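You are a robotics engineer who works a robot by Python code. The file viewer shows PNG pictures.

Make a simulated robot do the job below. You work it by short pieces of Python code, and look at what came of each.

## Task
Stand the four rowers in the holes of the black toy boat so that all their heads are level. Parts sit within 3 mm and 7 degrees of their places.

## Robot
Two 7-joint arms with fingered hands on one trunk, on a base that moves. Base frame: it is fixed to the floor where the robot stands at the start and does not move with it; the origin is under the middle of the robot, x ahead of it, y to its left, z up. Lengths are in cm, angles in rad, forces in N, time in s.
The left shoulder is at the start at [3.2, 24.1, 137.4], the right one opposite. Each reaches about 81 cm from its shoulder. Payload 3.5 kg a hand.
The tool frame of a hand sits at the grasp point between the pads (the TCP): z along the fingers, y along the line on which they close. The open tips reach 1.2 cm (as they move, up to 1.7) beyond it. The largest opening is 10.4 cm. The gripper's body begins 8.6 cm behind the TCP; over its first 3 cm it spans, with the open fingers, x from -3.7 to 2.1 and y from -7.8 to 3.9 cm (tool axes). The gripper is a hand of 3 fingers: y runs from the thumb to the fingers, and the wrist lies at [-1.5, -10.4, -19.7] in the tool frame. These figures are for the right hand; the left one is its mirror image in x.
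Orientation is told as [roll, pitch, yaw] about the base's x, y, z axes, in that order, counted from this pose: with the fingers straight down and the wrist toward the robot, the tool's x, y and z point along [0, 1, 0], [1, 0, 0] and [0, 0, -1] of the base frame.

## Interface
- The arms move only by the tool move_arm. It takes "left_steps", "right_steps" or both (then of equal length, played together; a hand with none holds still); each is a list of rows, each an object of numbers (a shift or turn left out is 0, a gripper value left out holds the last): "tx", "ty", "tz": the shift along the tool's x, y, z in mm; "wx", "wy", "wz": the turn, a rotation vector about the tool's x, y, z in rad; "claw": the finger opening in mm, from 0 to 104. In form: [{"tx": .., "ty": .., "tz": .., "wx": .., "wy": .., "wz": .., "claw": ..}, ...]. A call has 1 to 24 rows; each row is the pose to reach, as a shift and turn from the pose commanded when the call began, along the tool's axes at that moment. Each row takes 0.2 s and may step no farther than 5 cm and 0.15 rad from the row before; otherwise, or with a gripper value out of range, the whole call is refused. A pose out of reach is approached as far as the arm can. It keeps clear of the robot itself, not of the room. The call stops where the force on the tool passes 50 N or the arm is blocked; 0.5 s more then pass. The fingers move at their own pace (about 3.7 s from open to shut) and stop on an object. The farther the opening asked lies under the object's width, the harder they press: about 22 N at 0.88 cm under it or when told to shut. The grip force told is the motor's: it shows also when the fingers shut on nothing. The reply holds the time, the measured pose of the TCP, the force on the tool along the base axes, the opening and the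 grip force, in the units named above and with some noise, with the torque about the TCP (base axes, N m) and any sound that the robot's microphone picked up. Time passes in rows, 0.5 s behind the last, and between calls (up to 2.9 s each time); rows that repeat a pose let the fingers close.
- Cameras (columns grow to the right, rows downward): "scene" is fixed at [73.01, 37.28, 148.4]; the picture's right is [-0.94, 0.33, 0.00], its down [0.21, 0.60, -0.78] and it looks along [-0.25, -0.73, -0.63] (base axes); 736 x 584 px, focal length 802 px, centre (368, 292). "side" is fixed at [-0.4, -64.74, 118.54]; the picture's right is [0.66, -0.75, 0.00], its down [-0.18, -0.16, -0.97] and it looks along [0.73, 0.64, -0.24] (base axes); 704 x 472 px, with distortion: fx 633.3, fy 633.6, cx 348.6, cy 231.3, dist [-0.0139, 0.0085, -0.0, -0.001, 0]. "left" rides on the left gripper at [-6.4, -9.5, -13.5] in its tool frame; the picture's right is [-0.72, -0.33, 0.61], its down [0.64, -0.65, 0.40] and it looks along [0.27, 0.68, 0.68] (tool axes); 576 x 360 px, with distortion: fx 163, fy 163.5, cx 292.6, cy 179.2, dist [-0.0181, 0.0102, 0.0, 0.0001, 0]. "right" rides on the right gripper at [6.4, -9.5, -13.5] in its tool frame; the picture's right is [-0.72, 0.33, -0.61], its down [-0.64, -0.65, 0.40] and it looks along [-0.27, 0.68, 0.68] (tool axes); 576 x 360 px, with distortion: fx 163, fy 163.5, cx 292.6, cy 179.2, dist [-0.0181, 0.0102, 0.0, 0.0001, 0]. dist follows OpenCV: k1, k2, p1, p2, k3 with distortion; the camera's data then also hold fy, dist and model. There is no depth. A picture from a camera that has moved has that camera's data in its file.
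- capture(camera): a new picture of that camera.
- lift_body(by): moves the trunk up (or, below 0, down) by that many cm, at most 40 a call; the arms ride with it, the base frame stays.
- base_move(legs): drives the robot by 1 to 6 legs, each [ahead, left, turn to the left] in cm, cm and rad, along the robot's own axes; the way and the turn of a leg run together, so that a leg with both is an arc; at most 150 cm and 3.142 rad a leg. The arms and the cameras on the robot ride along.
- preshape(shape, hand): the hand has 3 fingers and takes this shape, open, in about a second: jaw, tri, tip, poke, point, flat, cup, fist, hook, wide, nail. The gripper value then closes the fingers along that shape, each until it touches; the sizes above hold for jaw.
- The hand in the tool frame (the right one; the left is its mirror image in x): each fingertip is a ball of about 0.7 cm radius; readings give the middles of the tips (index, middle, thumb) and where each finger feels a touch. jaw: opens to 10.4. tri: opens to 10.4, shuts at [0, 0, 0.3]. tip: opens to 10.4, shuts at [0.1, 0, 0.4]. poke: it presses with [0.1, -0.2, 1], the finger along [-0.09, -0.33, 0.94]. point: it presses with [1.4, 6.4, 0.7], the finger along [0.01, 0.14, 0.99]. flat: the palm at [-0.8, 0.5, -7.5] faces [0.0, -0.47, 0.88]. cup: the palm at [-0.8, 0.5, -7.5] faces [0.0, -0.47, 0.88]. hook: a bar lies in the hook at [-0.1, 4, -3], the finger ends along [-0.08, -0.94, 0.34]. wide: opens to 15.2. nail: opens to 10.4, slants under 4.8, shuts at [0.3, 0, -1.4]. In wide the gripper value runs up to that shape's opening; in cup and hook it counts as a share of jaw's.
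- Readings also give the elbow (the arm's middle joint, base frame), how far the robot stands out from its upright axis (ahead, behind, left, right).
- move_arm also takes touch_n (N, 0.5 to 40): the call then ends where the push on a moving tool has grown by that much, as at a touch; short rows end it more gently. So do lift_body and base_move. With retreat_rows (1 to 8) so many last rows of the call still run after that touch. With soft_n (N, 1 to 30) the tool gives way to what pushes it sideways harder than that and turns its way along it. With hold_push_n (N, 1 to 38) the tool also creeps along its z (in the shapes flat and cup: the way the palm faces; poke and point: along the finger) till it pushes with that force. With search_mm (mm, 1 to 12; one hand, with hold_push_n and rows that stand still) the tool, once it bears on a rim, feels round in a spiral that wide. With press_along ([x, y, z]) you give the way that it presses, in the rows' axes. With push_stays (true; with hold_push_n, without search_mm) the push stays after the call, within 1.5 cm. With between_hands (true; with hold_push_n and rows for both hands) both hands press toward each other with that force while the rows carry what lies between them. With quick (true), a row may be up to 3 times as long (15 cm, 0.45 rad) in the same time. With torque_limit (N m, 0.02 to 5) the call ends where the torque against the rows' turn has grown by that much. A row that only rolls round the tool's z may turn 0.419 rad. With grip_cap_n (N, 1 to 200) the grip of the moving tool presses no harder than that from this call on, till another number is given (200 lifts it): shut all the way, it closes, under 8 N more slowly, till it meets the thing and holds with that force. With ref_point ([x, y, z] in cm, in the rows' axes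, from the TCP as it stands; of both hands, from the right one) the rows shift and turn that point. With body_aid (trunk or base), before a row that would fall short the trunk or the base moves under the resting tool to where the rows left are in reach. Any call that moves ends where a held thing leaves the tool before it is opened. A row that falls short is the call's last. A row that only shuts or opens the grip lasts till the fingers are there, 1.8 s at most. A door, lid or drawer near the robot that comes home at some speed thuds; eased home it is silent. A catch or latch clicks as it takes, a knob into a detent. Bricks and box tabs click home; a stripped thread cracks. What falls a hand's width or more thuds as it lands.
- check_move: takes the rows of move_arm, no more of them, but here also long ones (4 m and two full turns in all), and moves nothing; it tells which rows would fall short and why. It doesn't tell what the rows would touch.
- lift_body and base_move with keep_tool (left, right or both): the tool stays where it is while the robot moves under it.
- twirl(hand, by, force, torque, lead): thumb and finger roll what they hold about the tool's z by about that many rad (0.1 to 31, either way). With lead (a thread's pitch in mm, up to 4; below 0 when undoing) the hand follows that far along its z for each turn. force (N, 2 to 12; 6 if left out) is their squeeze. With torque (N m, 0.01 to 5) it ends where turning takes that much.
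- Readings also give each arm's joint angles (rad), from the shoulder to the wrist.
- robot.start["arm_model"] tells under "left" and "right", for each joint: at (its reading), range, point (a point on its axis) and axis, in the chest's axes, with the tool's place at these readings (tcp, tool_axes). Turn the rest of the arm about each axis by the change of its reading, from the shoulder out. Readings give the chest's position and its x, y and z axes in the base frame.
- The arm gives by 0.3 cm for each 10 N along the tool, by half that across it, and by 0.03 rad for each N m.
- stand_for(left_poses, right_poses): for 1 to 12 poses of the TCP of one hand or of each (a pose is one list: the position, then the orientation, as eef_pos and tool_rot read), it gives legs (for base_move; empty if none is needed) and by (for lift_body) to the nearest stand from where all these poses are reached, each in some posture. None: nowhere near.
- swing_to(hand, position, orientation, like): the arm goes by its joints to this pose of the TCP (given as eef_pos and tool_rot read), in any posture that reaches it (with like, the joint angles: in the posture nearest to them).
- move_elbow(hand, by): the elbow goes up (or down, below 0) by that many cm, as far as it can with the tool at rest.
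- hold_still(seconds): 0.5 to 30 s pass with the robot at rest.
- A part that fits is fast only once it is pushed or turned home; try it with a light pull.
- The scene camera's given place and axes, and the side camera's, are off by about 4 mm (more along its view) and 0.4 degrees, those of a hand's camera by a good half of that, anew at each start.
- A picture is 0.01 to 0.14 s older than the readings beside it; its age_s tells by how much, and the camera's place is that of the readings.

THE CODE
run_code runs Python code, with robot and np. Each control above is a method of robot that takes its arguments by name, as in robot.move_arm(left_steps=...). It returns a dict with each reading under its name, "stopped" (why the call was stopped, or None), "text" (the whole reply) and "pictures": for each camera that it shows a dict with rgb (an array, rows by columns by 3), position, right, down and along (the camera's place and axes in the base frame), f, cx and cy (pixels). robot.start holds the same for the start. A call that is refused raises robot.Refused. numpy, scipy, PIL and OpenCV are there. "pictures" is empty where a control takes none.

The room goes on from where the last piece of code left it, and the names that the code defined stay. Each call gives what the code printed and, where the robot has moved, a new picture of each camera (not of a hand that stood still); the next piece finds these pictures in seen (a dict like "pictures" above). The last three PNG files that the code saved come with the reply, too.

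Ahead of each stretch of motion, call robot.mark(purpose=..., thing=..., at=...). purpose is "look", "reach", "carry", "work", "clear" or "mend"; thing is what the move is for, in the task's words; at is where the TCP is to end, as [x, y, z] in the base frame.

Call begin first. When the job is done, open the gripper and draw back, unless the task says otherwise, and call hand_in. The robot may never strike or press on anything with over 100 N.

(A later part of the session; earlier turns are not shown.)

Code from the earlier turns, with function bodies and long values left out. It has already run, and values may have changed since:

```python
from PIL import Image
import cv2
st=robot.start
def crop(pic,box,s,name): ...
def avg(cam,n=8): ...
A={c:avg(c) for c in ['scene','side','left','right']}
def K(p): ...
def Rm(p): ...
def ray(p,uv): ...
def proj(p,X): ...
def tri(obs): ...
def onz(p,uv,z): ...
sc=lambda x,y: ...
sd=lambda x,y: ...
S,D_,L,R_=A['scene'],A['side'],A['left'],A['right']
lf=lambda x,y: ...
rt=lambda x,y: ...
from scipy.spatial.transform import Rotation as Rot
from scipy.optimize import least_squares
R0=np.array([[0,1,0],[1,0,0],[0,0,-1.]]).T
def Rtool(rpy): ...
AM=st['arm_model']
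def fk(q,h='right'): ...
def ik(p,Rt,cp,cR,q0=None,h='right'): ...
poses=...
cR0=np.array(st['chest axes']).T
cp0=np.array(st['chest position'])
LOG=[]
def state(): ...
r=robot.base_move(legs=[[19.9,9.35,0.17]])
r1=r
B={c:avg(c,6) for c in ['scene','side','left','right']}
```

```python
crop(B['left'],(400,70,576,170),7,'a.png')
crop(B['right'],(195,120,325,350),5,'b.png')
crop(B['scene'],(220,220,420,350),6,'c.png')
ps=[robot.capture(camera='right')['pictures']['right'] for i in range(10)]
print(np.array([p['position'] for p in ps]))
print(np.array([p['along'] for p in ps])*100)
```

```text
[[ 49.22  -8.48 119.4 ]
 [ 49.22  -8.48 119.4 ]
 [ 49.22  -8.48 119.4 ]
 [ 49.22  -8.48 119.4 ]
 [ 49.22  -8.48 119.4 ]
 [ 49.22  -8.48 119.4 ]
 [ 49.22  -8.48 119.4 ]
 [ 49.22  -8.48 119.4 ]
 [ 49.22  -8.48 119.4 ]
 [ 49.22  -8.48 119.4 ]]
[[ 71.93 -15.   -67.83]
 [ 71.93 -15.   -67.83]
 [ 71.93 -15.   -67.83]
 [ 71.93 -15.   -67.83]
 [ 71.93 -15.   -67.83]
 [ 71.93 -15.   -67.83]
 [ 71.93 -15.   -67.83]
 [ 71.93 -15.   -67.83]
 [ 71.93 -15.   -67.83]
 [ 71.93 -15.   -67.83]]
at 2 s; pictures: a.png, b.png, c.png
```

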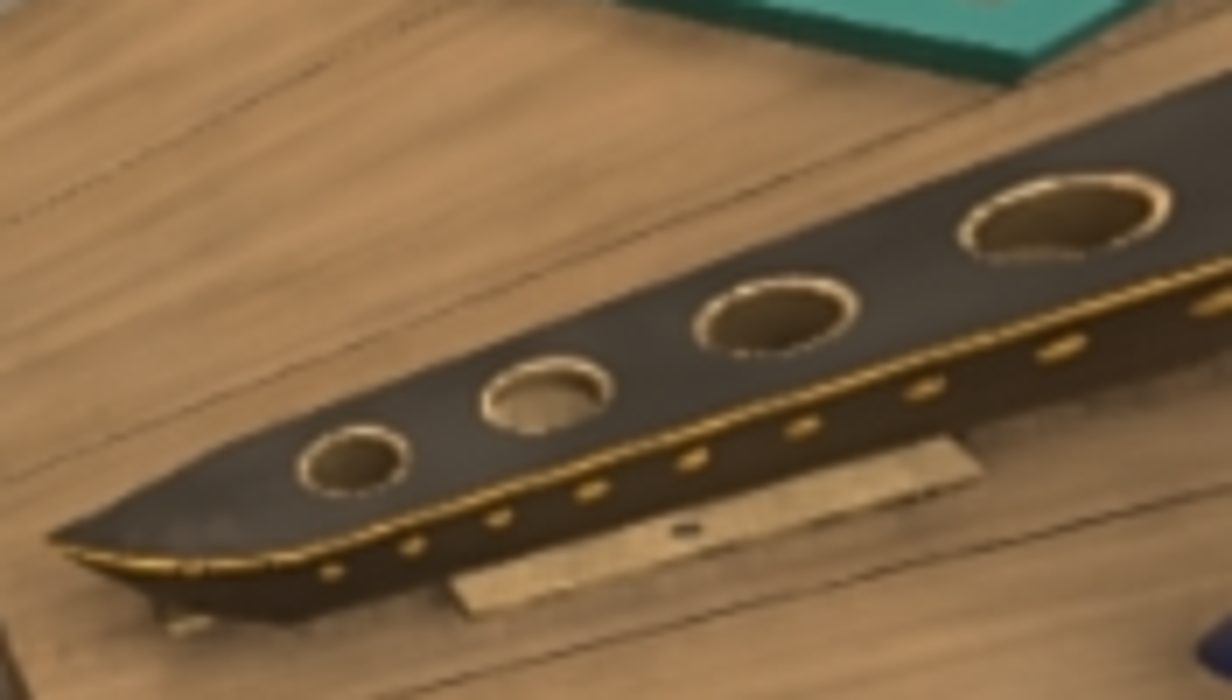

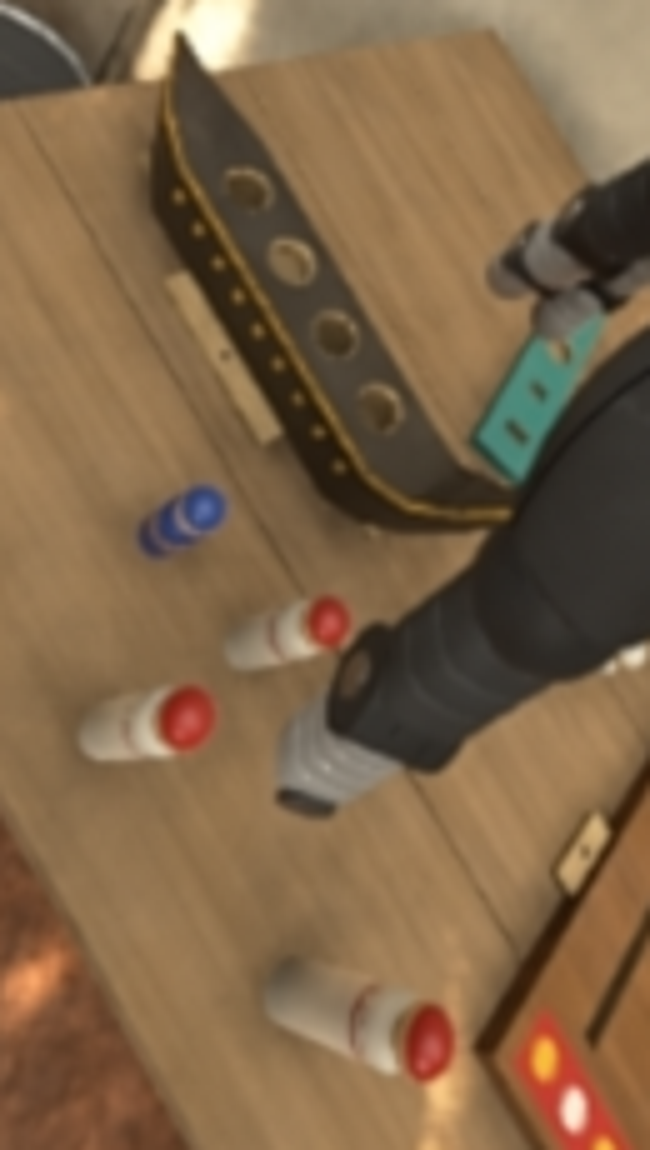

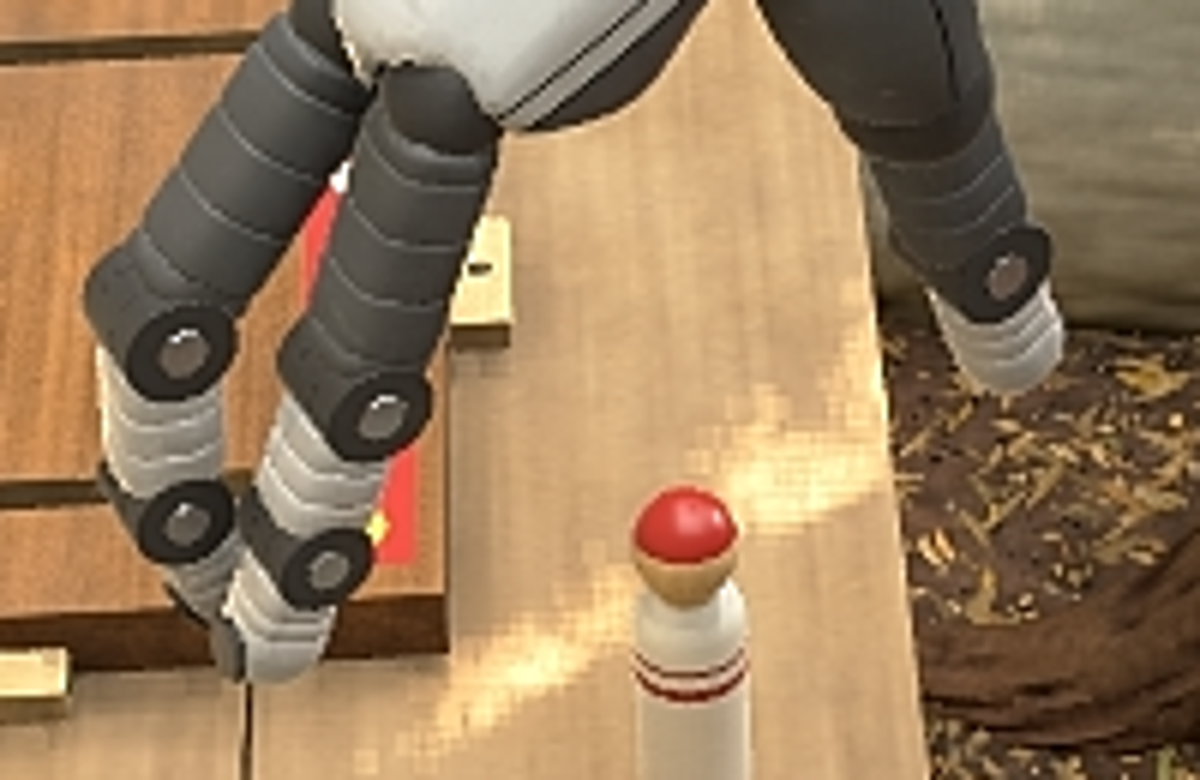

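```python
from scipy.ndimage import gaussian_filter
def rays(p,U,V):
    uv=np.stack([U.ravel(),V.ravel()],1)[:,None].astype(float)
    x=cv2.undistortPoints(uv,K(p),np.array(p.get('dist',np.zeros(5)),float))[:,0]
    v=np.c_[x,np.ones(len(x))]@Rm(p);v/=np.linalg.norm(v,axis=1)[:,None]
    return v.reshape(U.shape+(3,))
SS=5
def grid(p,X,rad,pad=3):
    c=proj(p,[np.array(X)+rad*np.array([np.cos(a),np.sin(a),z]) for a in np.linspace(0,6.28,16) for z in (-.3,0,.3)])
    H,W=p['rgb'].shape[:2]
    u0,v0=np.maximum(np.floor(c.min(0)).astype(int)-pad,0);u1,v1=np.minimum(np.ceil(c.max(0)).astype(int)+pad,[W,H])
    U,V=np.meshgrid(u0+(np.arange((u1-u0)*SS)+.5)/SS-.5,v0+(np.arange((v1-v0)*SS)+.5)/SS-.5)
    return (u0,v0,u1,v1),rays(p,U,V)
def down(m,s):
    m=gaussian_filter(m.astype(float),s*SS,mode='nearest');return m.reshape(m.shape[0]//SS,SS,-1,SS).mean((1,3))
sig=lambda x:np.clip(x/0.04+.5,0,1)
def fithole(p,X,Ro=1.38,Ri=1.18,dep=2,ch=0.2,free=(),bl=0.6,show=False):
    box,v=grid(p,X,1.8);o=np.array(p['position']);I=p['rgb'][box[1]:box[3],box[0]:box[2]].astype(float)
    def at(z): return o[:2]+v[...,:2]*((z-o[2])/v[...,2])[...,None]
    w=down(np.linalg.norm(at(X[2])-X[:2],axis=2)<1.85,.1)>.5
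    base=dict(x=X[0],y=X[1],Ro=Ro,Ri=Ri,dep=dep,ch=ch,bl=bl);names=['x','y']+list(free)
    def f(t,ret=False):
        q=dict(base);q.update(zip(names,t));c=np.array([q['x'],q['y']])
        a=sig(q['Ro']-np.linalg.norm(at(X[2])-c,axis=2));b=a*sig(q['Ri']-np.linalg.norm(at(X[2]-q['ch'])-c,axis=2));d=b*sig(q['Ri']-np.linalg.norm(at(X[2]-q['dep'])-c,axis=2))
        M=np.stack([down(m,abs(q['bl'])) for m in (1-a,a-b,b-d,d)],-1)
        col=np.linalg.lstsq(M[w],I[w],rcond=1e-3)[0]
        if ret: return q,col,I,M@col
        return (M[w]@col-I[w]).ravel()
    t0=np.array([base[n] for n in names])
    s=least_squares(lambda d:f(t0+d-1),np.ones(len(t0)),diff_step=0.01)
    q,col,I,Mo=f(t0+s.x-1,True);q['rms']=np.sqrt(np.mean(s.fun**2))
    return q,proj(p,[q['x'],q['y'],X[2]])[0],col
H0={'h1':(73.45,-14.88,85.57),'h2':(74.58,-10.68,85.57),'h3':(75.69,-6.41,85.57)}
for k,uv,d in [('h1',sc(278,782),2.3),('h2',sc(259,933),4.4),('h3',sc(239,1100),1.2)]:
    q,u,col=fithole(S,onz(S,uv,85.57),dep=d,free=('Ro','Ri','ch','bl')+(('dep',) if k!='h2' else ()),bl=.3)
    print(k,{a:round(float(b),3) for a,b in q.items()},u)
l2=lambda x,y:(400+x/7-.5,70+y/7-.5)
for k,uv,d in [('h1',l2(1063,218),2.3),('h2',l2(776,315),4.4),('h3',l2(546,394),1.2),('h4',l2(354,461),3.0)]:
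    q,u,col=fithole(B['left'],onz(B['left'],uv,85.57),dep=d,free=('Ro','Ri','bl')+(('dep',) if k!='h2' else ()))
    print(k,{a:round(float(b),3) for a,b in q.items()},u,col[2:].ravel())
```

```text
h1 {'x': 73.344, 'y': -14.712, 'Ro': 1.256, 'Ri': 1.127, 'dep': 2.276, 'ch': 0.1, 'bl': 0.033, 'rms': 15.488} [189.03 474.9 ]
h2 {'x': 74.464, 'y': -10.492, 'Ro': 1.255, 'Ri': 1.127, 'dep': 4.4, 'ch': 0.101, 'bl': -0.006, 'rms': 14.872} [184.38 512.91]
h3 {'x': 75.588, 'y': -6.268, 'Ro': 1.257, 'Ri': 1.128, 'dep': 1.178, 'ch': 0.088, 'bl': 0.044, 'rms': 14.996} [179.27 554.59]
h1 {'x': 73.675, 'y': -15.655, 'Ro': 1.293, 'Ri': 1.128, 'dep': 2.363, 'ch': 0.2, 'bl': 0.419, 'rms': 7.882} [551.13 100.63] [ 71.7   53.03  28.97 100.26  82.62  60.75]
h2 {'x': 74.81, 'y': -11.382, 'Ro': 1.303, 'Ri': 1.119, 'dep': 4.4, 'ch': 0.2, 'bl': 0.411, 'rms': 7.641} [510.11 114.71] [70.86 53.13 30.31  0.    0.    0.  ]
h3 {'x': 75.969, 'y': -7.099, 'Ro': 1.288, 'Ri': 1.161, 'dep': 1.252, 'ch': 0.2, 'bl': 0.469, 'rms': 11.365} [477.26 125.98] [ 91.55  67.44  36.39 136.96 110.78  76.77]
h4 {'x': 77.111, 'y': -2.875, 'Ro': 1.296, 'Ri': 1.106, 'dep': 3.31, 'ch': 0.2, 'bl': 0.432, 'rms': 8.315} [450.1  135.35] [73.76 55.54 31.46 89.76 76.59 67.74]
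at 2 s; pictures: none, as the robot has not moved
```

```python
def redness(I):
    I=I.astype(float);return (I[...,0]+I[...,2]-2*I[...,1])/(I.sum(-1)/3+20)
def fitcap(p,X,Rh=1.0,zc=0.2,free=(),bl=.5):
    X=np.array(X,float);box,v=grid(p,X+[0,0,.4],1.35,pad=3);o=np.array(p['position'])
    I=p['rgb'][box[1]:box[3],box[0]:box[2]].astype(float);Rr=np.clip((I[...,0]+I[...,2]-2*I[...,1]),0,None)
    Rr=np.clip(Rr/np.percentile(Rr[Rr>50],40),0,1)
    base=dict(x=X[0],y=X[1],Rh=Rh,zc=zc);names=['x','y']+list(free)
    def f(t,ret=False):
        q=dict(base);q.update(zip(names,t));c=np.array([q['x'],q['y'],X[2]])
        b=v@(c-o);d=np.sqrt(np.maximum(((c-o)**2).sum()-b*b,0));tt=b-np.sqrt(np.maximum(q['Rh']**2-d*d,0))
        m=down(sig(q['Rh']-d)*sig(o[2]+tt*v[...,2]-c[2]-q['zc']),bl)
        if ret:return q
        return (m-Rr).ravel()
    t0=np.array([base[n] for n in names]);s=least_squares(lambda d:f(t0+d-1),np.ones(len(t0)),diff_step=0.01)
    q=f(t0+s.x-1,True);q['rms']=np.sqrt(np.mean(s.fun**2));return q,proj(p,[q['x'],q['y'],X[2]])[0]
W={'A':[54.3,-28.91,89.99],'B':[56.67,-16.02,88.9],'C':[62.8,-18.44,87.8],'D':[68.06,-26.45,86.68],
'h1':[73.45,-14.88,85.57],'h2':[74.58,-10.68,85.57],'h3':[75.69,-6.41,85.57],'h4':[76.82,-2.17,85.57]}
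W={k:np.array(v) for k,v in W.items()}
DEP={'h1':2.3,'h2':4.5,'h3':1.2,'h4':3.4}
OBS=[];PICS=[]
def addpic(cam,p,keys,verbose=True,pc=None):
    PICS.append((cam,p));i=len(PICS)-1
    for k in keys:
        X=W[k] if pc is None else onz(p,proj(pc,W[k])[0],W[k][2])
        if k[0]=='h': q,u,_=fithole(p,X,Ro=1.27,Ri=1.135,ch=.12,dep=DEP[k],bl=.1 if cam=='scene' else .42)
        else: q,u=fitcap(p,X,free=('Rh','zc') if cam in('scene','side') else ())
        OBS.append((i,k,u))
        if verbose: print(cam,k,u,u-proj(p,X)[0],{a:round(float(q[a]),2) for a in q if a in('Rh','zc','rms')})
addpic('scene',S,['A','B','C','D','h1','h2','h3'])
addpic('side',D_,['A','B','C','D','h1','h2','h3','h4'])
addpic('right',R_,list(W));addpic('left',L,list(W))
addpic('right',B['right'],['A','B','C','h1','h2','h3','h4']);addpic('left',B['left'],['h1','h2','h3','h4'])
def overlay(p,box,s,pts,name,circ=()):
    im=np.array(Image.fromarray(p['rgb']).crop(box).resize(((box[2]-box[0])*s,(box[3]-box[1])*s),Image.BICUBIC))
    T=lambda uv:((uv+.5-np.array(box[:2]))*s-.5)
    for X,rad in pts:
        X=np.array(X,float);v=X-p['position'];v/=np.linalg.norm(v);a=np.cross(v,[0,0,1]);a/=np.linalg.norm(a);b=np.cross(v,a)
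        for uv in T(proj(p,[X]+[X+rad*(a*np.cos(t)+b*np.sin(t)) for t in np.linspace(0,6.283,40)])): cv2.circle(im,tuple(int(round(x)) for x in uv),1,(0,255,0),-1)
    for X,rad in circ:
        for uv in T(proj(p,[np.array(X)+rad*np.array([np.cos(t),np.sin(t),0]) for t in np.linspace(0,6.283,40)])): cv2.circle(im,tuple(int(round(x)) for x in uv),1,(0,255,255),-1)
    if name: Image.fromarray(im).save(name)
    return im
def tips(r,h='right'): return [np.array(r[h+'_eef_pos'])+Rtool(r[h+'_tool_rot'])@np.array(t) for t in r[h+'_fingertips']]
overlay(B['scene'],(220,240,420,350),6,[(t,.7) for t in tips(r1)],'a.png')
overlay(D_,(250,190,410,280),7,[(t,.7) for t in tips(st,'left')],'b.png')
overlay(B['right'],(230,150,340,300),7,[(t,.7) for t in tips(r1)],'c.png');
```

```text
scene A [333.87 309.62] [1.34 0.99] {'Rh': 1.0, 'zc': 0.28, 'rms': 0.04}
scene B [349.27 401.42] [1.19 1.16] {'Rh': 1.03, 'zc': 0.35, 'rms': 0.04}
scene C [285.11 407.47] [1.47 1.78] {'Rh': 1.08, 'zc': 0.45, 'rms': 0.05}
scene D [220.05 374.57] [1.39 1.82] {'Rh': 1.06, 'zc': 0.41, 'rms': 0.04}
scene h1 [189.02 474.87] [1.37 1.  ] {'rms': 16.58}
scene h2 [184.38 512.84] [1.57 1.21] {'rms': 16.2}
scene h3 [179.26 554.53] [1.41 0.95] {'rms': 15.91}
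side A [434.53 341.71] [ 1.39 -1.08] {'Rh': 1.0, 'zc': 0.22, 'rms': 0.04}
side B [359.37 316.73] [ 1.18 -0.7 ] {'Rh': 1.02, 'zc': 0.26, 'rms': 0.1}
side C [403.59 315.68] [ 1.07 -1.13] {'Rh': 0.99, 'zc': 0.21, 'rms': 0.04}
side D [477.34 327.35] [ 1.07 -1.36] {'Rh': 0.98, 'zc': 0.22, 'rms': 0.04}
side h1 [427.04 304.74] [ 1.06 -0.35] {'rms': 11.48}
side h2 [408.33 296.44] [ 0.78 -0.35] {'rms': 11.02}
side h3 [390.7  288.73] [ 0.72 -0.28] {'rms': 8.01}
side h4 [374.44 281.43] [ 0.63 -0.33] {'rms': 11.49}
right A [271.02 166.88] [1.38 0.55] {'Rh': 1.0, 'zc': 0.2, 'rms': 0.03}
right B [231.95 127.34] [0.91 0.37] {'Rh': 1.0, 'zc': 0.2, 'rms': 0.17}
right C [250.99 126.55] [1.16 0.43] {'Rh': 1.0, 'zc': 0.2, 'rms': 0.07}
right D [277.79 140.03] [1.   0.37] {'Rh': 1.0, 'zc': 0.2, 'rms': 0.11}
right h1 [255.63 109.16] [0.78 0.95] {'rms': 5.25}
right h2 [246.96  97.85] [0.57 0.74] {'rms': 4.42}
right h3 [238.27  86.86] [0.64 1.15] {'rms': 6.34}
right h4 [229.64  75.41] [0.79 1.2 ] {'rms': 4.77}
left A [487.21  99.55] [ 3.83 -3.74] {'Rh': 1.0, 'zc': 0.2, 'rms': 0.04}
left B [415.23 143.22] [ 2.05 -2.7 ] {'Rh': 1.0, 'zc': 0.2, 'rms': 0.04}
left C [404.53 126.9 ] [ 2.01 -2.72] {'Rh': 1.0, 'zc': 0.2, 'rms': 0.05}
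left D [415.8   99.43] [ 1.58 -3.04] {'Rh': 1.0, 'zc': 0.2, 'rms': 0.2}
left h1 [366.14 124.47] [-1.29 -2.56] {'rms': 12.96}
left h2 [356.05 132.64] [ 1.43 -2.09] {'rms': 6.78}
left h3 [343.89 139.84] [ 1.37 -2.26] {'rms': 7.06}
left h4 [332.21 147.07] [ 0.98 -1.84] {'rms': 4.59}
right A [279.72 327.84] [2.06 0.8 ] {'Rh': 1.0, 'zc': 0.2, 'rms': 0.06}
right B [231.91 263.29] [1.94 0.88] {'Rh': 1.0, 'zc': 0.2, 'rms': 0.05}
right C [259.96 244.14] [1.57 0.78] {'Rh': 1.0, 'zc': 0.2, 'rms': 0.04}
right h1 [270.63 201.36] [1.13 0.7 ] {'rms': 8.19}
right h2 [261.79 186.73] [0.98 0.81] {'rms': 6.23}
right h3 [252.94 171.67] [0.97 0.53] {'rms': 6.14}
right h4 [244.27 157.59] [0.92 1.03] {'rms': 5.9}
left h1 [550.77 105.27] [4.83 0.8 ] {'rms': 21.18}
left h2 [509.7  119.14] [3.18 1.38] {'rms': 21.34}
left h3 [477.26 126.02] [ 2.75 -2.78] {'rms': 11.16}
left h4 [450.07 135.57] [ 2.45 -2.46] {'rms': 7.18}
at 2 s; pictures: a.png, b.png, c.png
```

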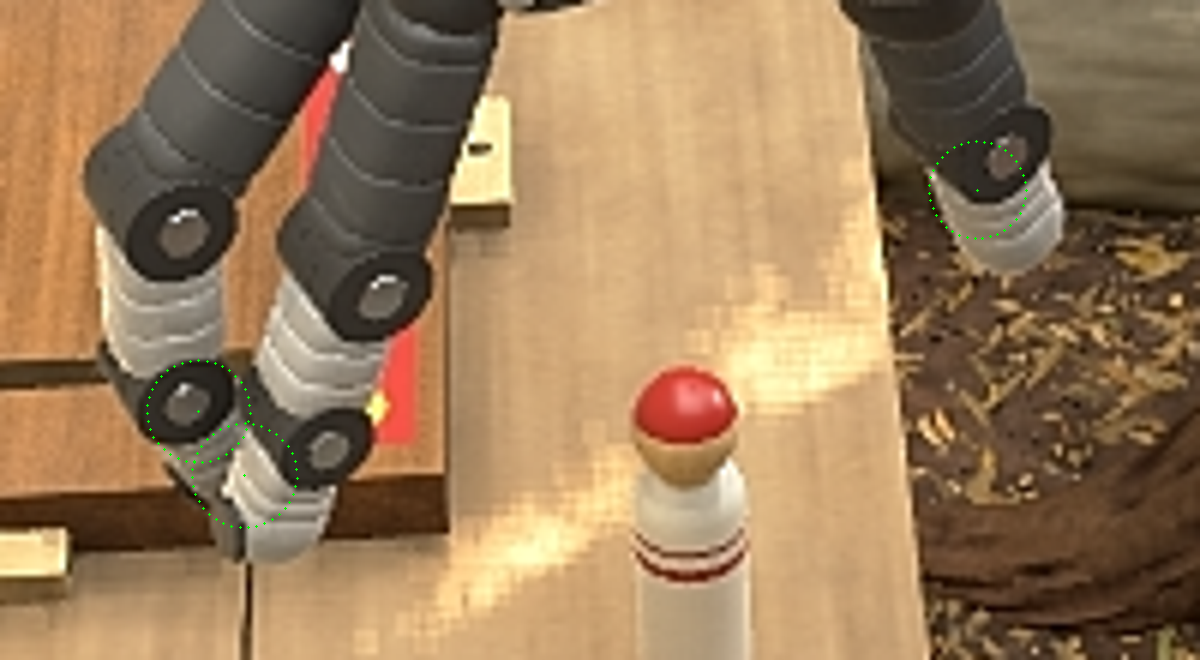

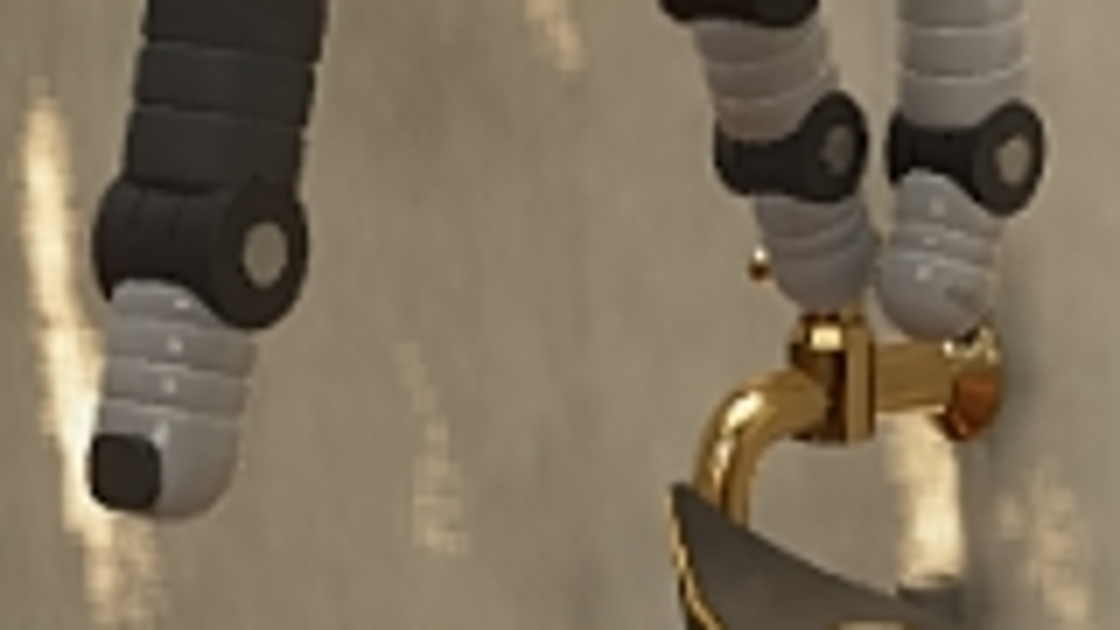

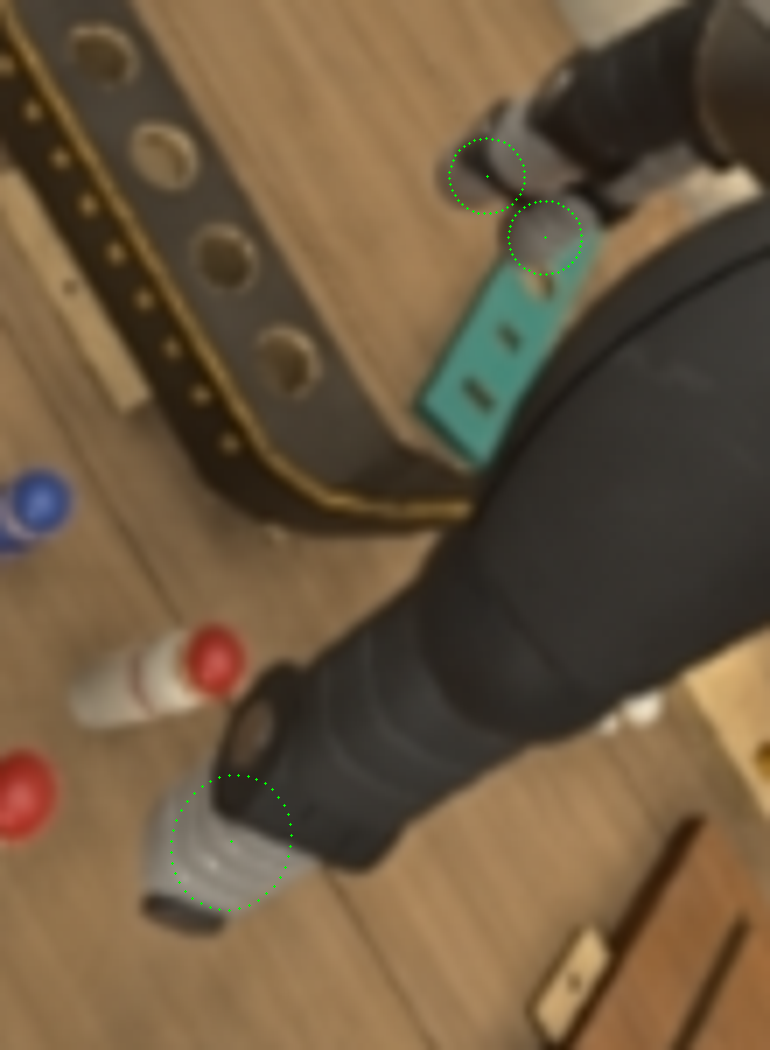

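```python
OBS=[o for o in OBS if not((o[0]==3 and o[1] in('h1','D')) or (o[0]==5 and o[1] in('h1','h2')))]
OBS+= [(5,'h1',np.array([551.13,100.8])),(5,'h2',np.array([510.11,114.9]))]
cv=lambda x,y,ox,oy,s:np.array([ox+x/s-.5,oy+y/s-.5])
t0=tips(st);t1=tips(r1)
FIX=[(0,t1[0],cv(279,512,220,240,6),1.3),(0,t1[2],cv(1008,220,220,240,6),1.3),(0,t0[0],cv(133,437,400,20,3),1.3),(0,t0[2],cv(420,377,400,20,3),1.3),
(1,t0[2],cv(168,450,250,190,7),1.2),(1,t0[0],cv(815,248,250,190,7),1.2),(1,t0[1],cv(932,278,250,190,7),1.2),
(4,t1[0],cv(478,175,230,150,7),1.),(4,t1[1],cv(541,237,230,150,7),1.),(4,t1[2],cv(222,850,230,150,7),1.5),
(2,t0[0],cv(478,175,230,150,7),1.),(2,t0[1],cv(541,237,230,150,7),1.),(2,t0[2],cv(222,850,230,150,7),1.5)]
CAMS=['scene','side','right','left'];CAL={c:np.zeros(8) for c in CAMS}
def corr(cam,p,c=None,e=None):
    c=CAL[cam] if c is None else c
    d=c[:6]+(0 if e is None else e);R=Rm(p);q=dict(p)
    q['position']=np.array(p['position'])+R.T@d[:3];R2=Rot.from_rotvec(d[3:6]/100).as_matrix()@R
    q['right'],q['down'],q['along']=R2;q['cx']=p['cx']+c[6];q['cy']=p['cy']+c[7];return q
def BA(verbose=True):
    global PE
    ks=list(W);n=len(PICS)
    def un(x): return {c:x[8*i:8*i+8] for i,c in enumerate(CAMS)},x[32:32+6*n].reshape(n,6),dict(zip(ks,x[32+6*n:].reshape(-1,3)))
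    def f(x,show=False):
        cal,E,Wx=un(x);ps=[corr(c,p,cal[c],E[i]) for i,(c,p) in enumerate(PICS)];res=[]
        for i in range(n):
            ob=[o for o in OBS if o[0]==i]
            if not ob: continue
            d=proj(ps[i],[Wx[o[1]] for o in ob])-np.array([o[2] for o in ob]);res.append((d/np.array([[.2 if o[1][0]=='h' else .35] for o in ob])).ravel())
            if show: print(i,PICS[i][0],' '.join(f'{o[1]}:{a[0]:.1f},{a[1]:.1f}' for o,a in zip(ob,d)))
        for i,X,u,s in FIX:
            d=proj(ps[i],X)[0]-u;res.append(d/s)
            if show: print('fix',i,d,end=';')
        for c in CAMS:
            s=[.35,.35,.6,.6,.6,.6,.3,.3] if c in CAMS[:2] else [.2,.2,.35,.35,.35,.35,.35,.35]
            res.append((cal[c]-[0,0,0,0,0,0,-.3,-.3])/s)
        for i,(c,p) in enumerate(PICS): res.append(E[i]/([.001]*6 if c in CAMS[:2] else [.06]*3+[.1]*3))
        h=np.array([Wx['h%d'%j] for j in (1,2,3,4)]);res.append(np.diff(h,2,axis=0).ravel()/.02);res.append(np.diff(h[:,2])/.01)
        res.append(np.diff([Wx[k][2] for k in 'ABCD'],2)/.03)
        return np.concatenate(res)
    x0=np.r_[np.concatenate([CAL[c] for c in CAMS]),np.zeros(6*n),np.concatenate([W[k] for k in ks])]
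    s=least_squares(f,x0,loss='soft_l1',f_scale=2);cal,PE,Wx=un(s.x);CAL.update(cal);W.update(Wx)
    sd_=np.sqrt(np.diag(np.linalg.inv(s.jac.T@s.jac)));_,_,Ws=un(sd_)
    if verbose:
        f(s.x,True);print()
        for c in CAMS: print(c,CAL[c])
    for k in ks: print(k,W[k],Ws[k])
BA()
```

```text
0 scene A:0.1,0.1 B:-0.0,0.1 C:-0.2,-0.4 D:-0.1,-0.2 h1:0.1,0.0 h2:0.0,0.1 h3:-0.0,0.0
1 side A:0.1,-0.1 B:-0.1,-0.1 C:-0.1,0.3 D:-0.1,0.1 h1:0.1,0.0 h2:-0.0,-0.0 h3:0.1,-0.1 h4:-0.0,0.0
2 right A:-0.1,-0.1 B:0.3,0.3 C:-0.2,0.1 D:-0.2,-0.1 h1:0.0,-0.0 h2:0.1,0.1 h3:0.1,-0.1 h4:-0.1,-0.1
3 left A:0.0,0.0 B:0.0,0.0 C:-0.2,0.1 h2:-0.1,-0.0 h3:-0.1,0.2 h4:0.2,-0.2
4 right A:0.1,0.1 B:-0.0,-0.1 C:-0.1,-0.2 h1:-0.0,0.1 h2:-0.0,-0.1 h3:0.0,0.3 h4:0.0,-0.1
5 left h3:0.1,0.1 h4:-0.0,-0.0 h1:-0.0,0.0 h2:-0.0,-0.1
fix 0 [-0.59 -1.71];fix 0 [-0.43 -1.  ];fix 0 [-0.38  1.85];fix 0 [0.56 0.38];fix 1 [-0.06 -0.58];fix 1 [0.78 0.23];fix 1 [-1.06  0.46];fix 4 [0.78 0.02];fix 4 [ 0.15 -0.02];fix 4 [ 0.76 -0.17];fix 2 [-0.46  0.07];fix 2 [-1.07  0.01];fix 2 [-1.04 -0.3 ];
scene [-0.19 -0.34 -0.14 -0.04  0.35 -0.11 -0.29 -0.29]
side [-0.03 -0.06 -0.18  0.14 -0.39 -0.29 -0.31 -0.3 ]
right [-0.03 -0.01  0.16 -0.11 -0.08 -0.35 -0.36 -0.29]
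left [-0.05  0.04  0.24  0.13  0.16  0.08 -0.26 -0.33]
A [ 54.51 -29.3   90.02] [0.07 0.08 0.08]
B [ 56.9  -16.39  88.91] [0.07 0.07 0.09]
C [ 63.05 -18.81  87.79] [0.08 0.08 0.1 ]
D [ 68.36 -26.82  86.67] [0.1  0.1  0.11]
h1 [ 73.74 -15.35  85.47] [0.1  0.09 0.12]
h2 [ 74.87 -11.1   85.47] [0.1  0.09 0.12]
h3 [75.99 -6.84 85.47] [0.1  0.09 0.12]
h4 [77.12 -2.59 85.47] [0.11 0.09 0.12]
at 2 s; pictures: none, as the robot has not moved
```

```python
from scipy.interpolate import BSpline
CMD={'p':np.array([59.58,-13.35,105.93]),'R':Rtool([-.001,0,.1695])}
def rowsfor(ps,Rs,cl=None):
    rows=[]
    for i,(p,R) in enumerate(zip(ps,Rs)):
        t=CMD['R'].T@(np.array(p)-CMD['p'])*10;w=Rot.from_matrix(CMD['R'].T@R).as_rotvec()
        d=dict(zip(['tx','ty','tz','wx','wy','wz'],map(float,np.r_[t,w])))
        if cl is not None: d['claw']=float(cl if np.isscalar(cl) else cl[i])
        rows.append(d)
    return rows
def path(ctrl,Rend,n,rs=(0,1)):
    c=np.array([CMD['p']]+[np.array(x,float) for x in ctrl]);k=min(2,len(c)-1)
    t=np.r_[[0]*k,np.linspace(0,1,len(c)-k+1),[1]*k];P=BSpline(t,c,k)(np.linspace(0,1,400))
    s=np.r_[0,np.cumsum(np.linalg.norm(np.diff(P,axis=0),axis=1))];u=np.arange(1,n+1)/n;u=.8*(3*u**2-2*u**3)+.2*u
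    ps=np.stack([np.interp(u*s[-1],s,P[:,j]) for j in range(3)],1)
    w=Rot.from_matrix(CMD['R'].T@Rend).as_rotvec();a=np.clip((u-rs[0])/(rs[1]-rs[0]),0,1);a=.5*a+.5*(3*a*a-2*a**3)
    return ps,[CMD['R']@Rot.from_rotvec(w*x).as_matrix() for x in a]
def brief(r):
    for l in r['text'].split('\n'):
        if not l.startswith(('left','chest axes','stands','trunk','robot x')): print(l)
    print('stopped',r['stopped'],'cmd',CMD['p'])
def go(ps,Rs,cl=None,**kw):
    global last
    r=robot.move_arm(right_steps=rowsfor(ps,Rs,cl),**kw);last=r
    if r['stopped'] is None: CMD['p']=np.array(ps[-1],float);CMD['R']=Rs[-1]
    else: CMD['p']=np.array(r['right_eef_pos']);CMD['R']=Rtool(r['right_tool_rot'])
    LOG.append({k:v for k,v in r.items() if k!='pictures'});return r
GO=np.array([-.2,.08,0])
RD=Rtool([0,0,-.45]);gD=W['D']-RD@GO+[0,0,-2.3]
ps,Rs=path([[gD[0],gD[1],103],[gD[0],gD[1],94],[gD[0],gD[1],89.5]],RD,16,(0,.7))
print(ps);c=robot.check_move(right_steps=rowsfor(list(ps)+[gD],Rs+[RD],40));print(c['text'])
```

```text
[[ 59.9  -13.83 105.82]
 [ 60.46 -14.68 105.62]
 [ 61.24 -15.85 105.33]
 [ 62.18 -17.26 104.95]
 [ 63.25 -18.88 104.45]
 [ 64.42 -20.64 103.83]
 [ 65.63 -22.46 103.04]
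 [ 66.82 -24.25 102.01]
 [ 67.87 -25.83 100.57]
 [ 68.38 -26.6   98.5 ]
 [ 68.38 -26.6   96.3 ]
 [ 68.38 -26.6   94.3 ]
 [ 68.38 -26.6   92.55]
 [ 68.38 -26.6   91.13]
 [ 68.38 -26.6   90.09]
 [ 68.38 -26.6   89.5 ]]
every row is in reach
right fingertips at the last pose, as now bent (base frame): [[73.8, -28.6, 84.0], [73.1, -30.2, 83.9], [63.0, -24.1, 84.1]]
at 2 s; pictures: scene, side
```

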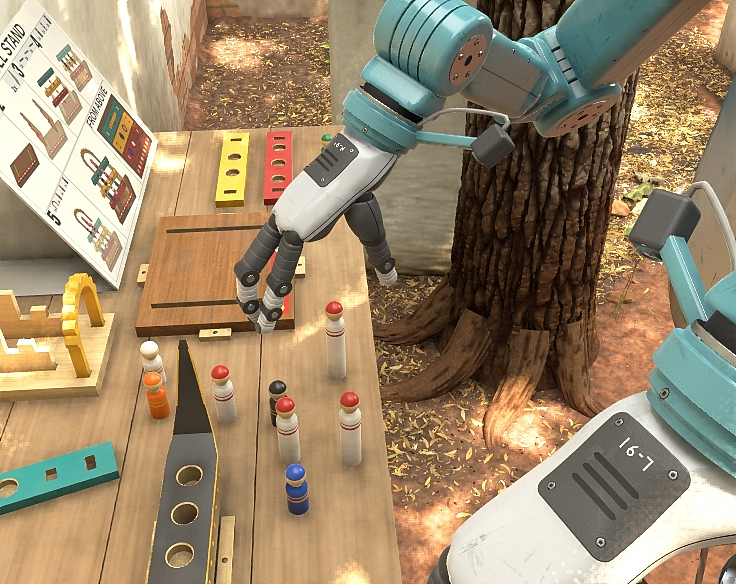

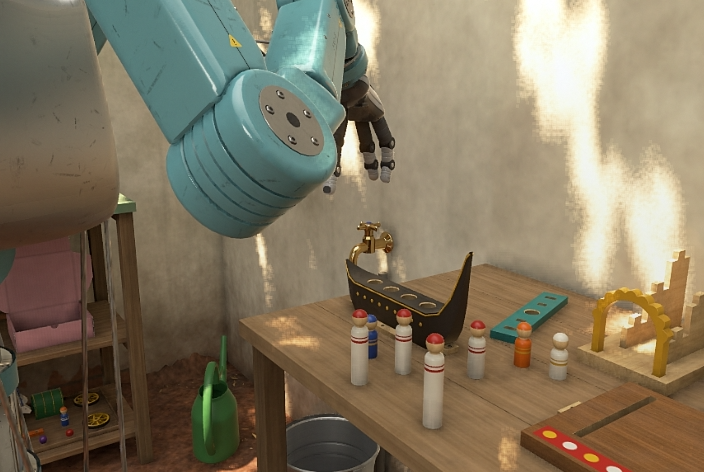

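```python
robot.mark(purpose='reach',thing='shortest rower',at=gD.tolist())
r=go(ps,Rs,40);brief(r)
C_={c:avg(c,4) for c in ['scene','side','right']}
def view(Pp,r,X,half=(7,7,6),extra=(),circ=()):
    for c,nm,hf in zip(['scene','side','right'],'abc',half):
        p=corr(c,Pp[c]);u=proj(p,X)[0];h=int(hf*p['f']/((np.array(X)-p['position'])@p['along']))
        box=(int(u[0])-h,int(u[1])-h,int(u[0])+h,int(u[1])+h)
        overlay(p,box,max(2,int(900/(2*h))),[(t,.7) for t in tips(r)]+list(extra),nm+'.png',circ)
view(C_,r,W['D']+[0,0,4],(8,8,8),extra=[(W['D'],1)])
```

```text
time_s: 5.7
right_eef_pos: [68.33, -26.57, 89.39]
right_tool_rot: [-0.003, -0.001, -0.452]
right_wrist_force: [0.2, 0.3, 0.1]
right_torque: [0.03, 0.03, 0.05]
right_finger_gap: 4.01
right_finger_force: 0.1
right_shape: jaw
right_fingertips: [[0.62, 2.69, 0.46], [-1.06, 2.75, 0.42], [-0.1, -2.77, 0.31]]
right_joint angles: [0.003, 0.456, 0.082, 1.616, 0.079, -1.082, 0.653]
right_elbow: [30.56, -25.57, 110.29]
right joints allow a turn about the tool's z of: [2.094, -2.094]
chest position: [20.09, 10.87, 137.54]
stopped None cmd [ 68.38 -26.6   89.5 ]
at 6 s; pictures: scene, right, side, a.png, b.png, c.png
```

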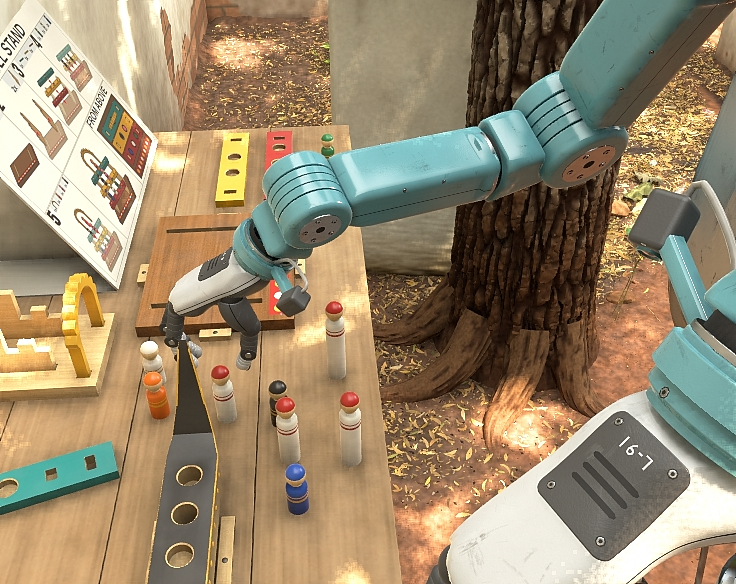

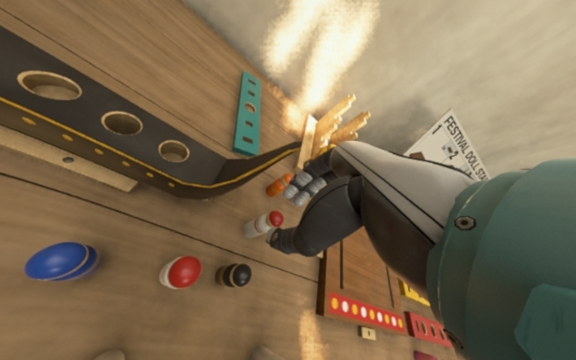

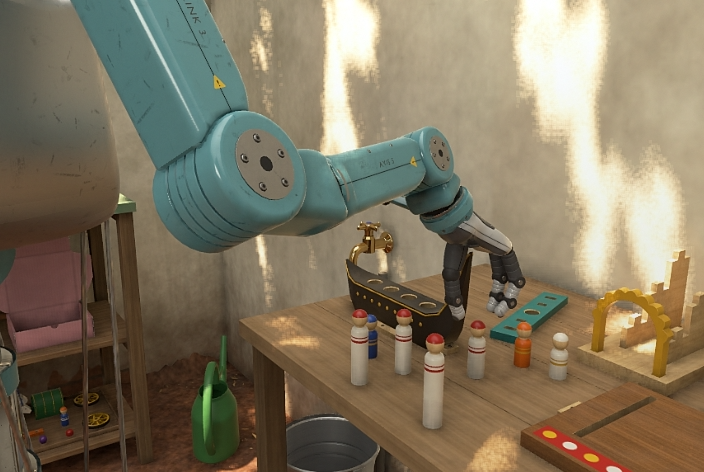

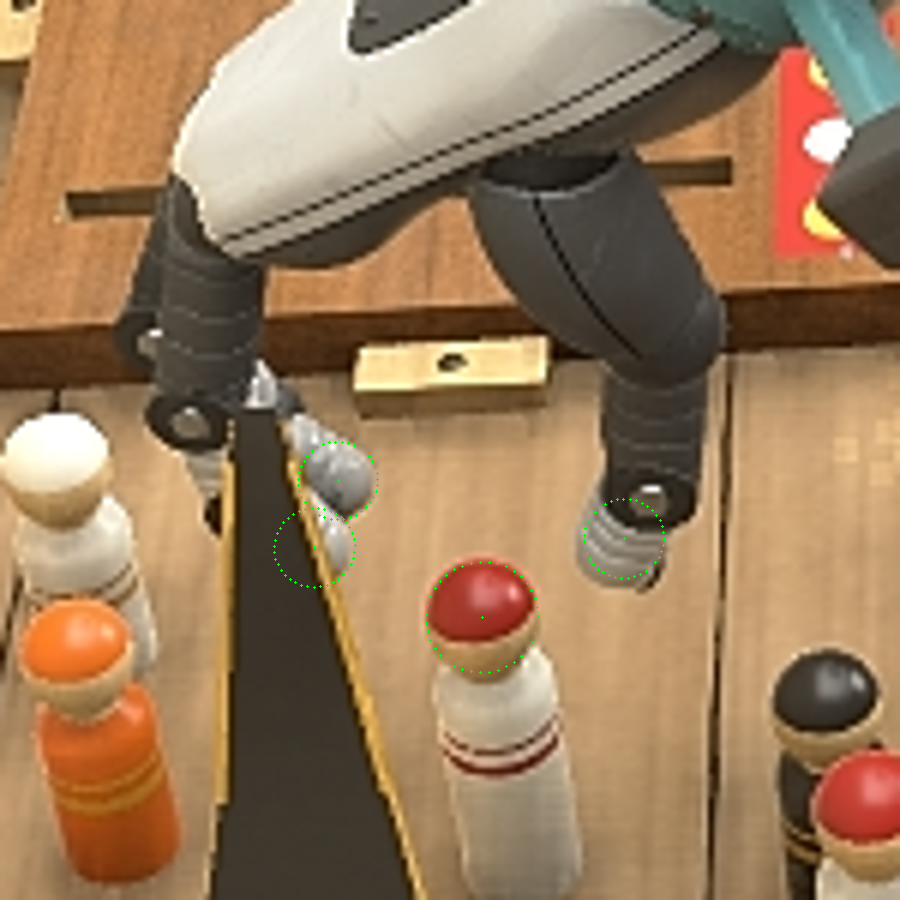

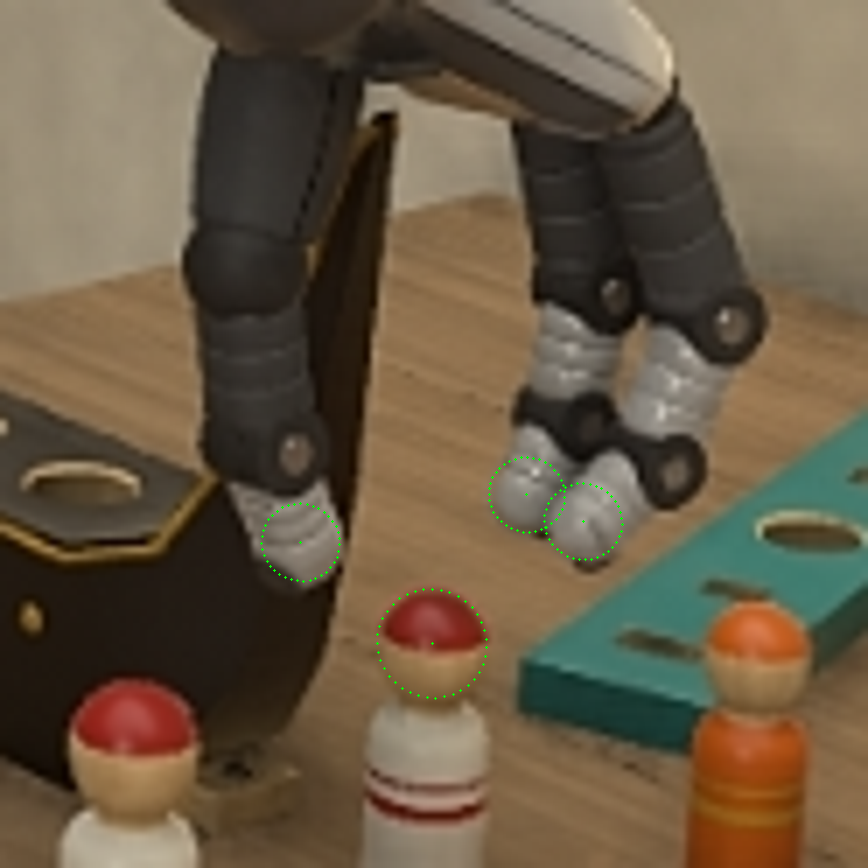

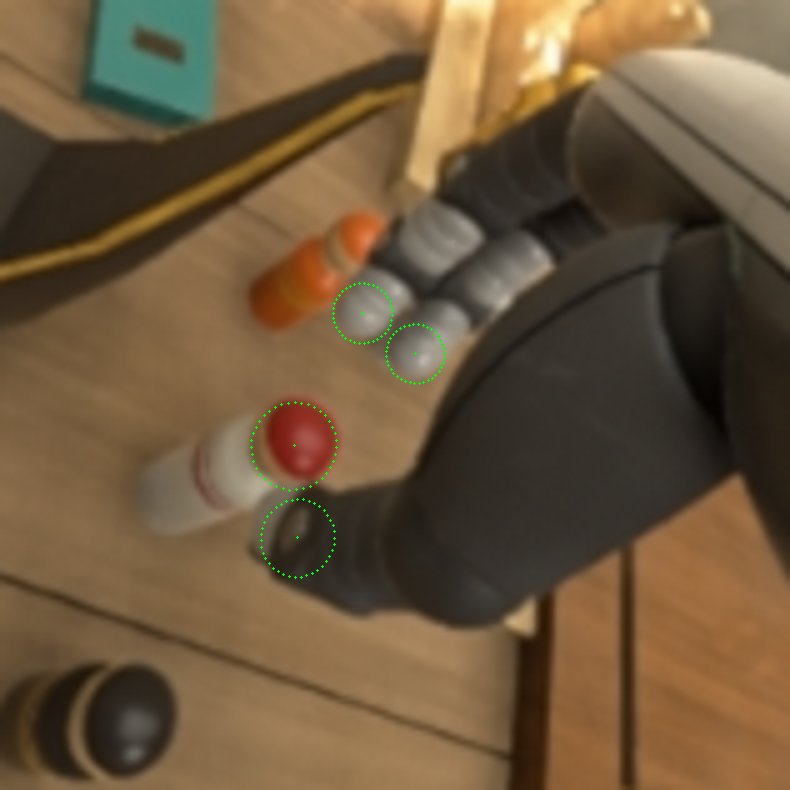

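```python
addpic('right',C_['right'],['C','D','h1','h2','h3'],pc=corr('right',C_['right']))
BA(False)
gD=W['D']-RD@GO+[0,0,-2.2];print(gD)
assert np.linalg.norm((gD-CMD['p'])[:2])<.3
ps,Rs=path([[gD[0],gD[1],87],gD],RD,6)
r=go(ps,Rs,[40,40,40,38,34,32]);brief(r)
assert r['stopped'] is None and np.linalg.norm(r['right_wrist_force'])<2.5
r=go([gD]*3,[RD]*3,0,grip_cap_n=10);brief(r)
C_={c:avg(c,4) for c in ['scene','side','right']}
view(C_,r,W['D']+[0,0,-1],(7,7,7),extra=[(W['D'],1)],circ=[([*W['D'][:2],80],1.08)])
```

```text
right C [185.22 271.05] [ 0.32 -1.58] {'Rh': 1.0, 'zc': 0.2, 'rms': 0.05}
right D [275.07 218.59] [ 0.72 -1.1 ] {'Rh': 1.0, 'zc': 0.2, 'rms': 0.05}
right h1 [174.15 150.51] [-0.01 -1.73] {'rms': 6.91}
right h2 [122.86 122.76] [-0.11 -1.95] {'rms': 9.83}
right h3 [52.38 85.27] [-0.35 -2.5 ] {'rms': 8.54}
A [ 54.55 -29.29  90.04] [0.06 0.07 0.08]
B [ 56.94 -16.38  88.93] [0.06 0.06 0.08]
C [ 63.09 -18.81  87.82] [0.07 0.07 0.09]
D [ 68.41 -26.82  86.71] [0.08 0.09 0.1 ]
h1 [ 73.79 -15.34  85.52] [0.08 0.08 0.11]
h2 [ 74.91 -11.09  85.51] [0.09 0.08 0.11]
h3 [76.04 -6.83 85.51] [0.09 0.08 0.11]
h4 [77.16 -2.58 85.51] [0.09 0.08 0.11]
[ 68.42 -26.61  84.51]
time_s: 7.3
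right_eef_pos: [68.35, -26.76, 84.48]
right_tool_rot: [-0.003, -0.003, -0.452]
right_wrist_force: [0.2, 0.3, -0.4]
right_torque: [0.02, 0.02, 0.05]
right_finger_gap: 3.06
right_finger_force: 0.0
right_shape: jaw
right_fingertips: [[0.56, 2.3, 0.38], [-1.07, 2.32, 0.46], [-0.03, -2.37, 0.35]]
right_joint angles: [0.031, 0.41, 0.054, 1.428, 0.026, -0.916, 0.663]
right_elbow: [31.07, -23.83, 109.72]
right joints allow a turn about the tool's z of: [1.745, -1.745]
chest position: [20.09, 10.87, 137.54]
stopped None cmd [ 68.42 -26.61  84.51]
time_s: 8.8
right_eef_pos: [68.37, -26.74, 84.52]
right_tool_rot: [-0.003, -0.003, -0.452]
right_wrist_force: [-0.1, 0.2, 0.5]
right_mean force: [-0.06, 0.07, -0.01]
right_torque: [0.04, -0.02, -0.01]
right_finger_gap: 1.46
right_finger_force: 9.5
right_shape: jaw
right_fingertips: [[0.58, 1.36, 0.41], [-1.15, 1.45, 0.38], [-0.02, -1.42, 0.33]]
right_touch: [[0.29, 1.06, 0.4], [-0.93, 1.13, 0.35], [-0.11, -0.85, 0.33]]
right_joint angles: [0.031, 0.41, 0.054, 1.429, 0.026, -0.918, 0.663]
right_elbow: [31.07, -23.83, 109.72]
right joints allow a turn about the tool's z of: [1.745, -1.745]
chest position: [20.09, 10.87, 137.54]
stopped None cmd [ 68.42 -26.61  84.51]
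at 9 s; pictures: scene, right, side, a.png, b.png, c.png
```

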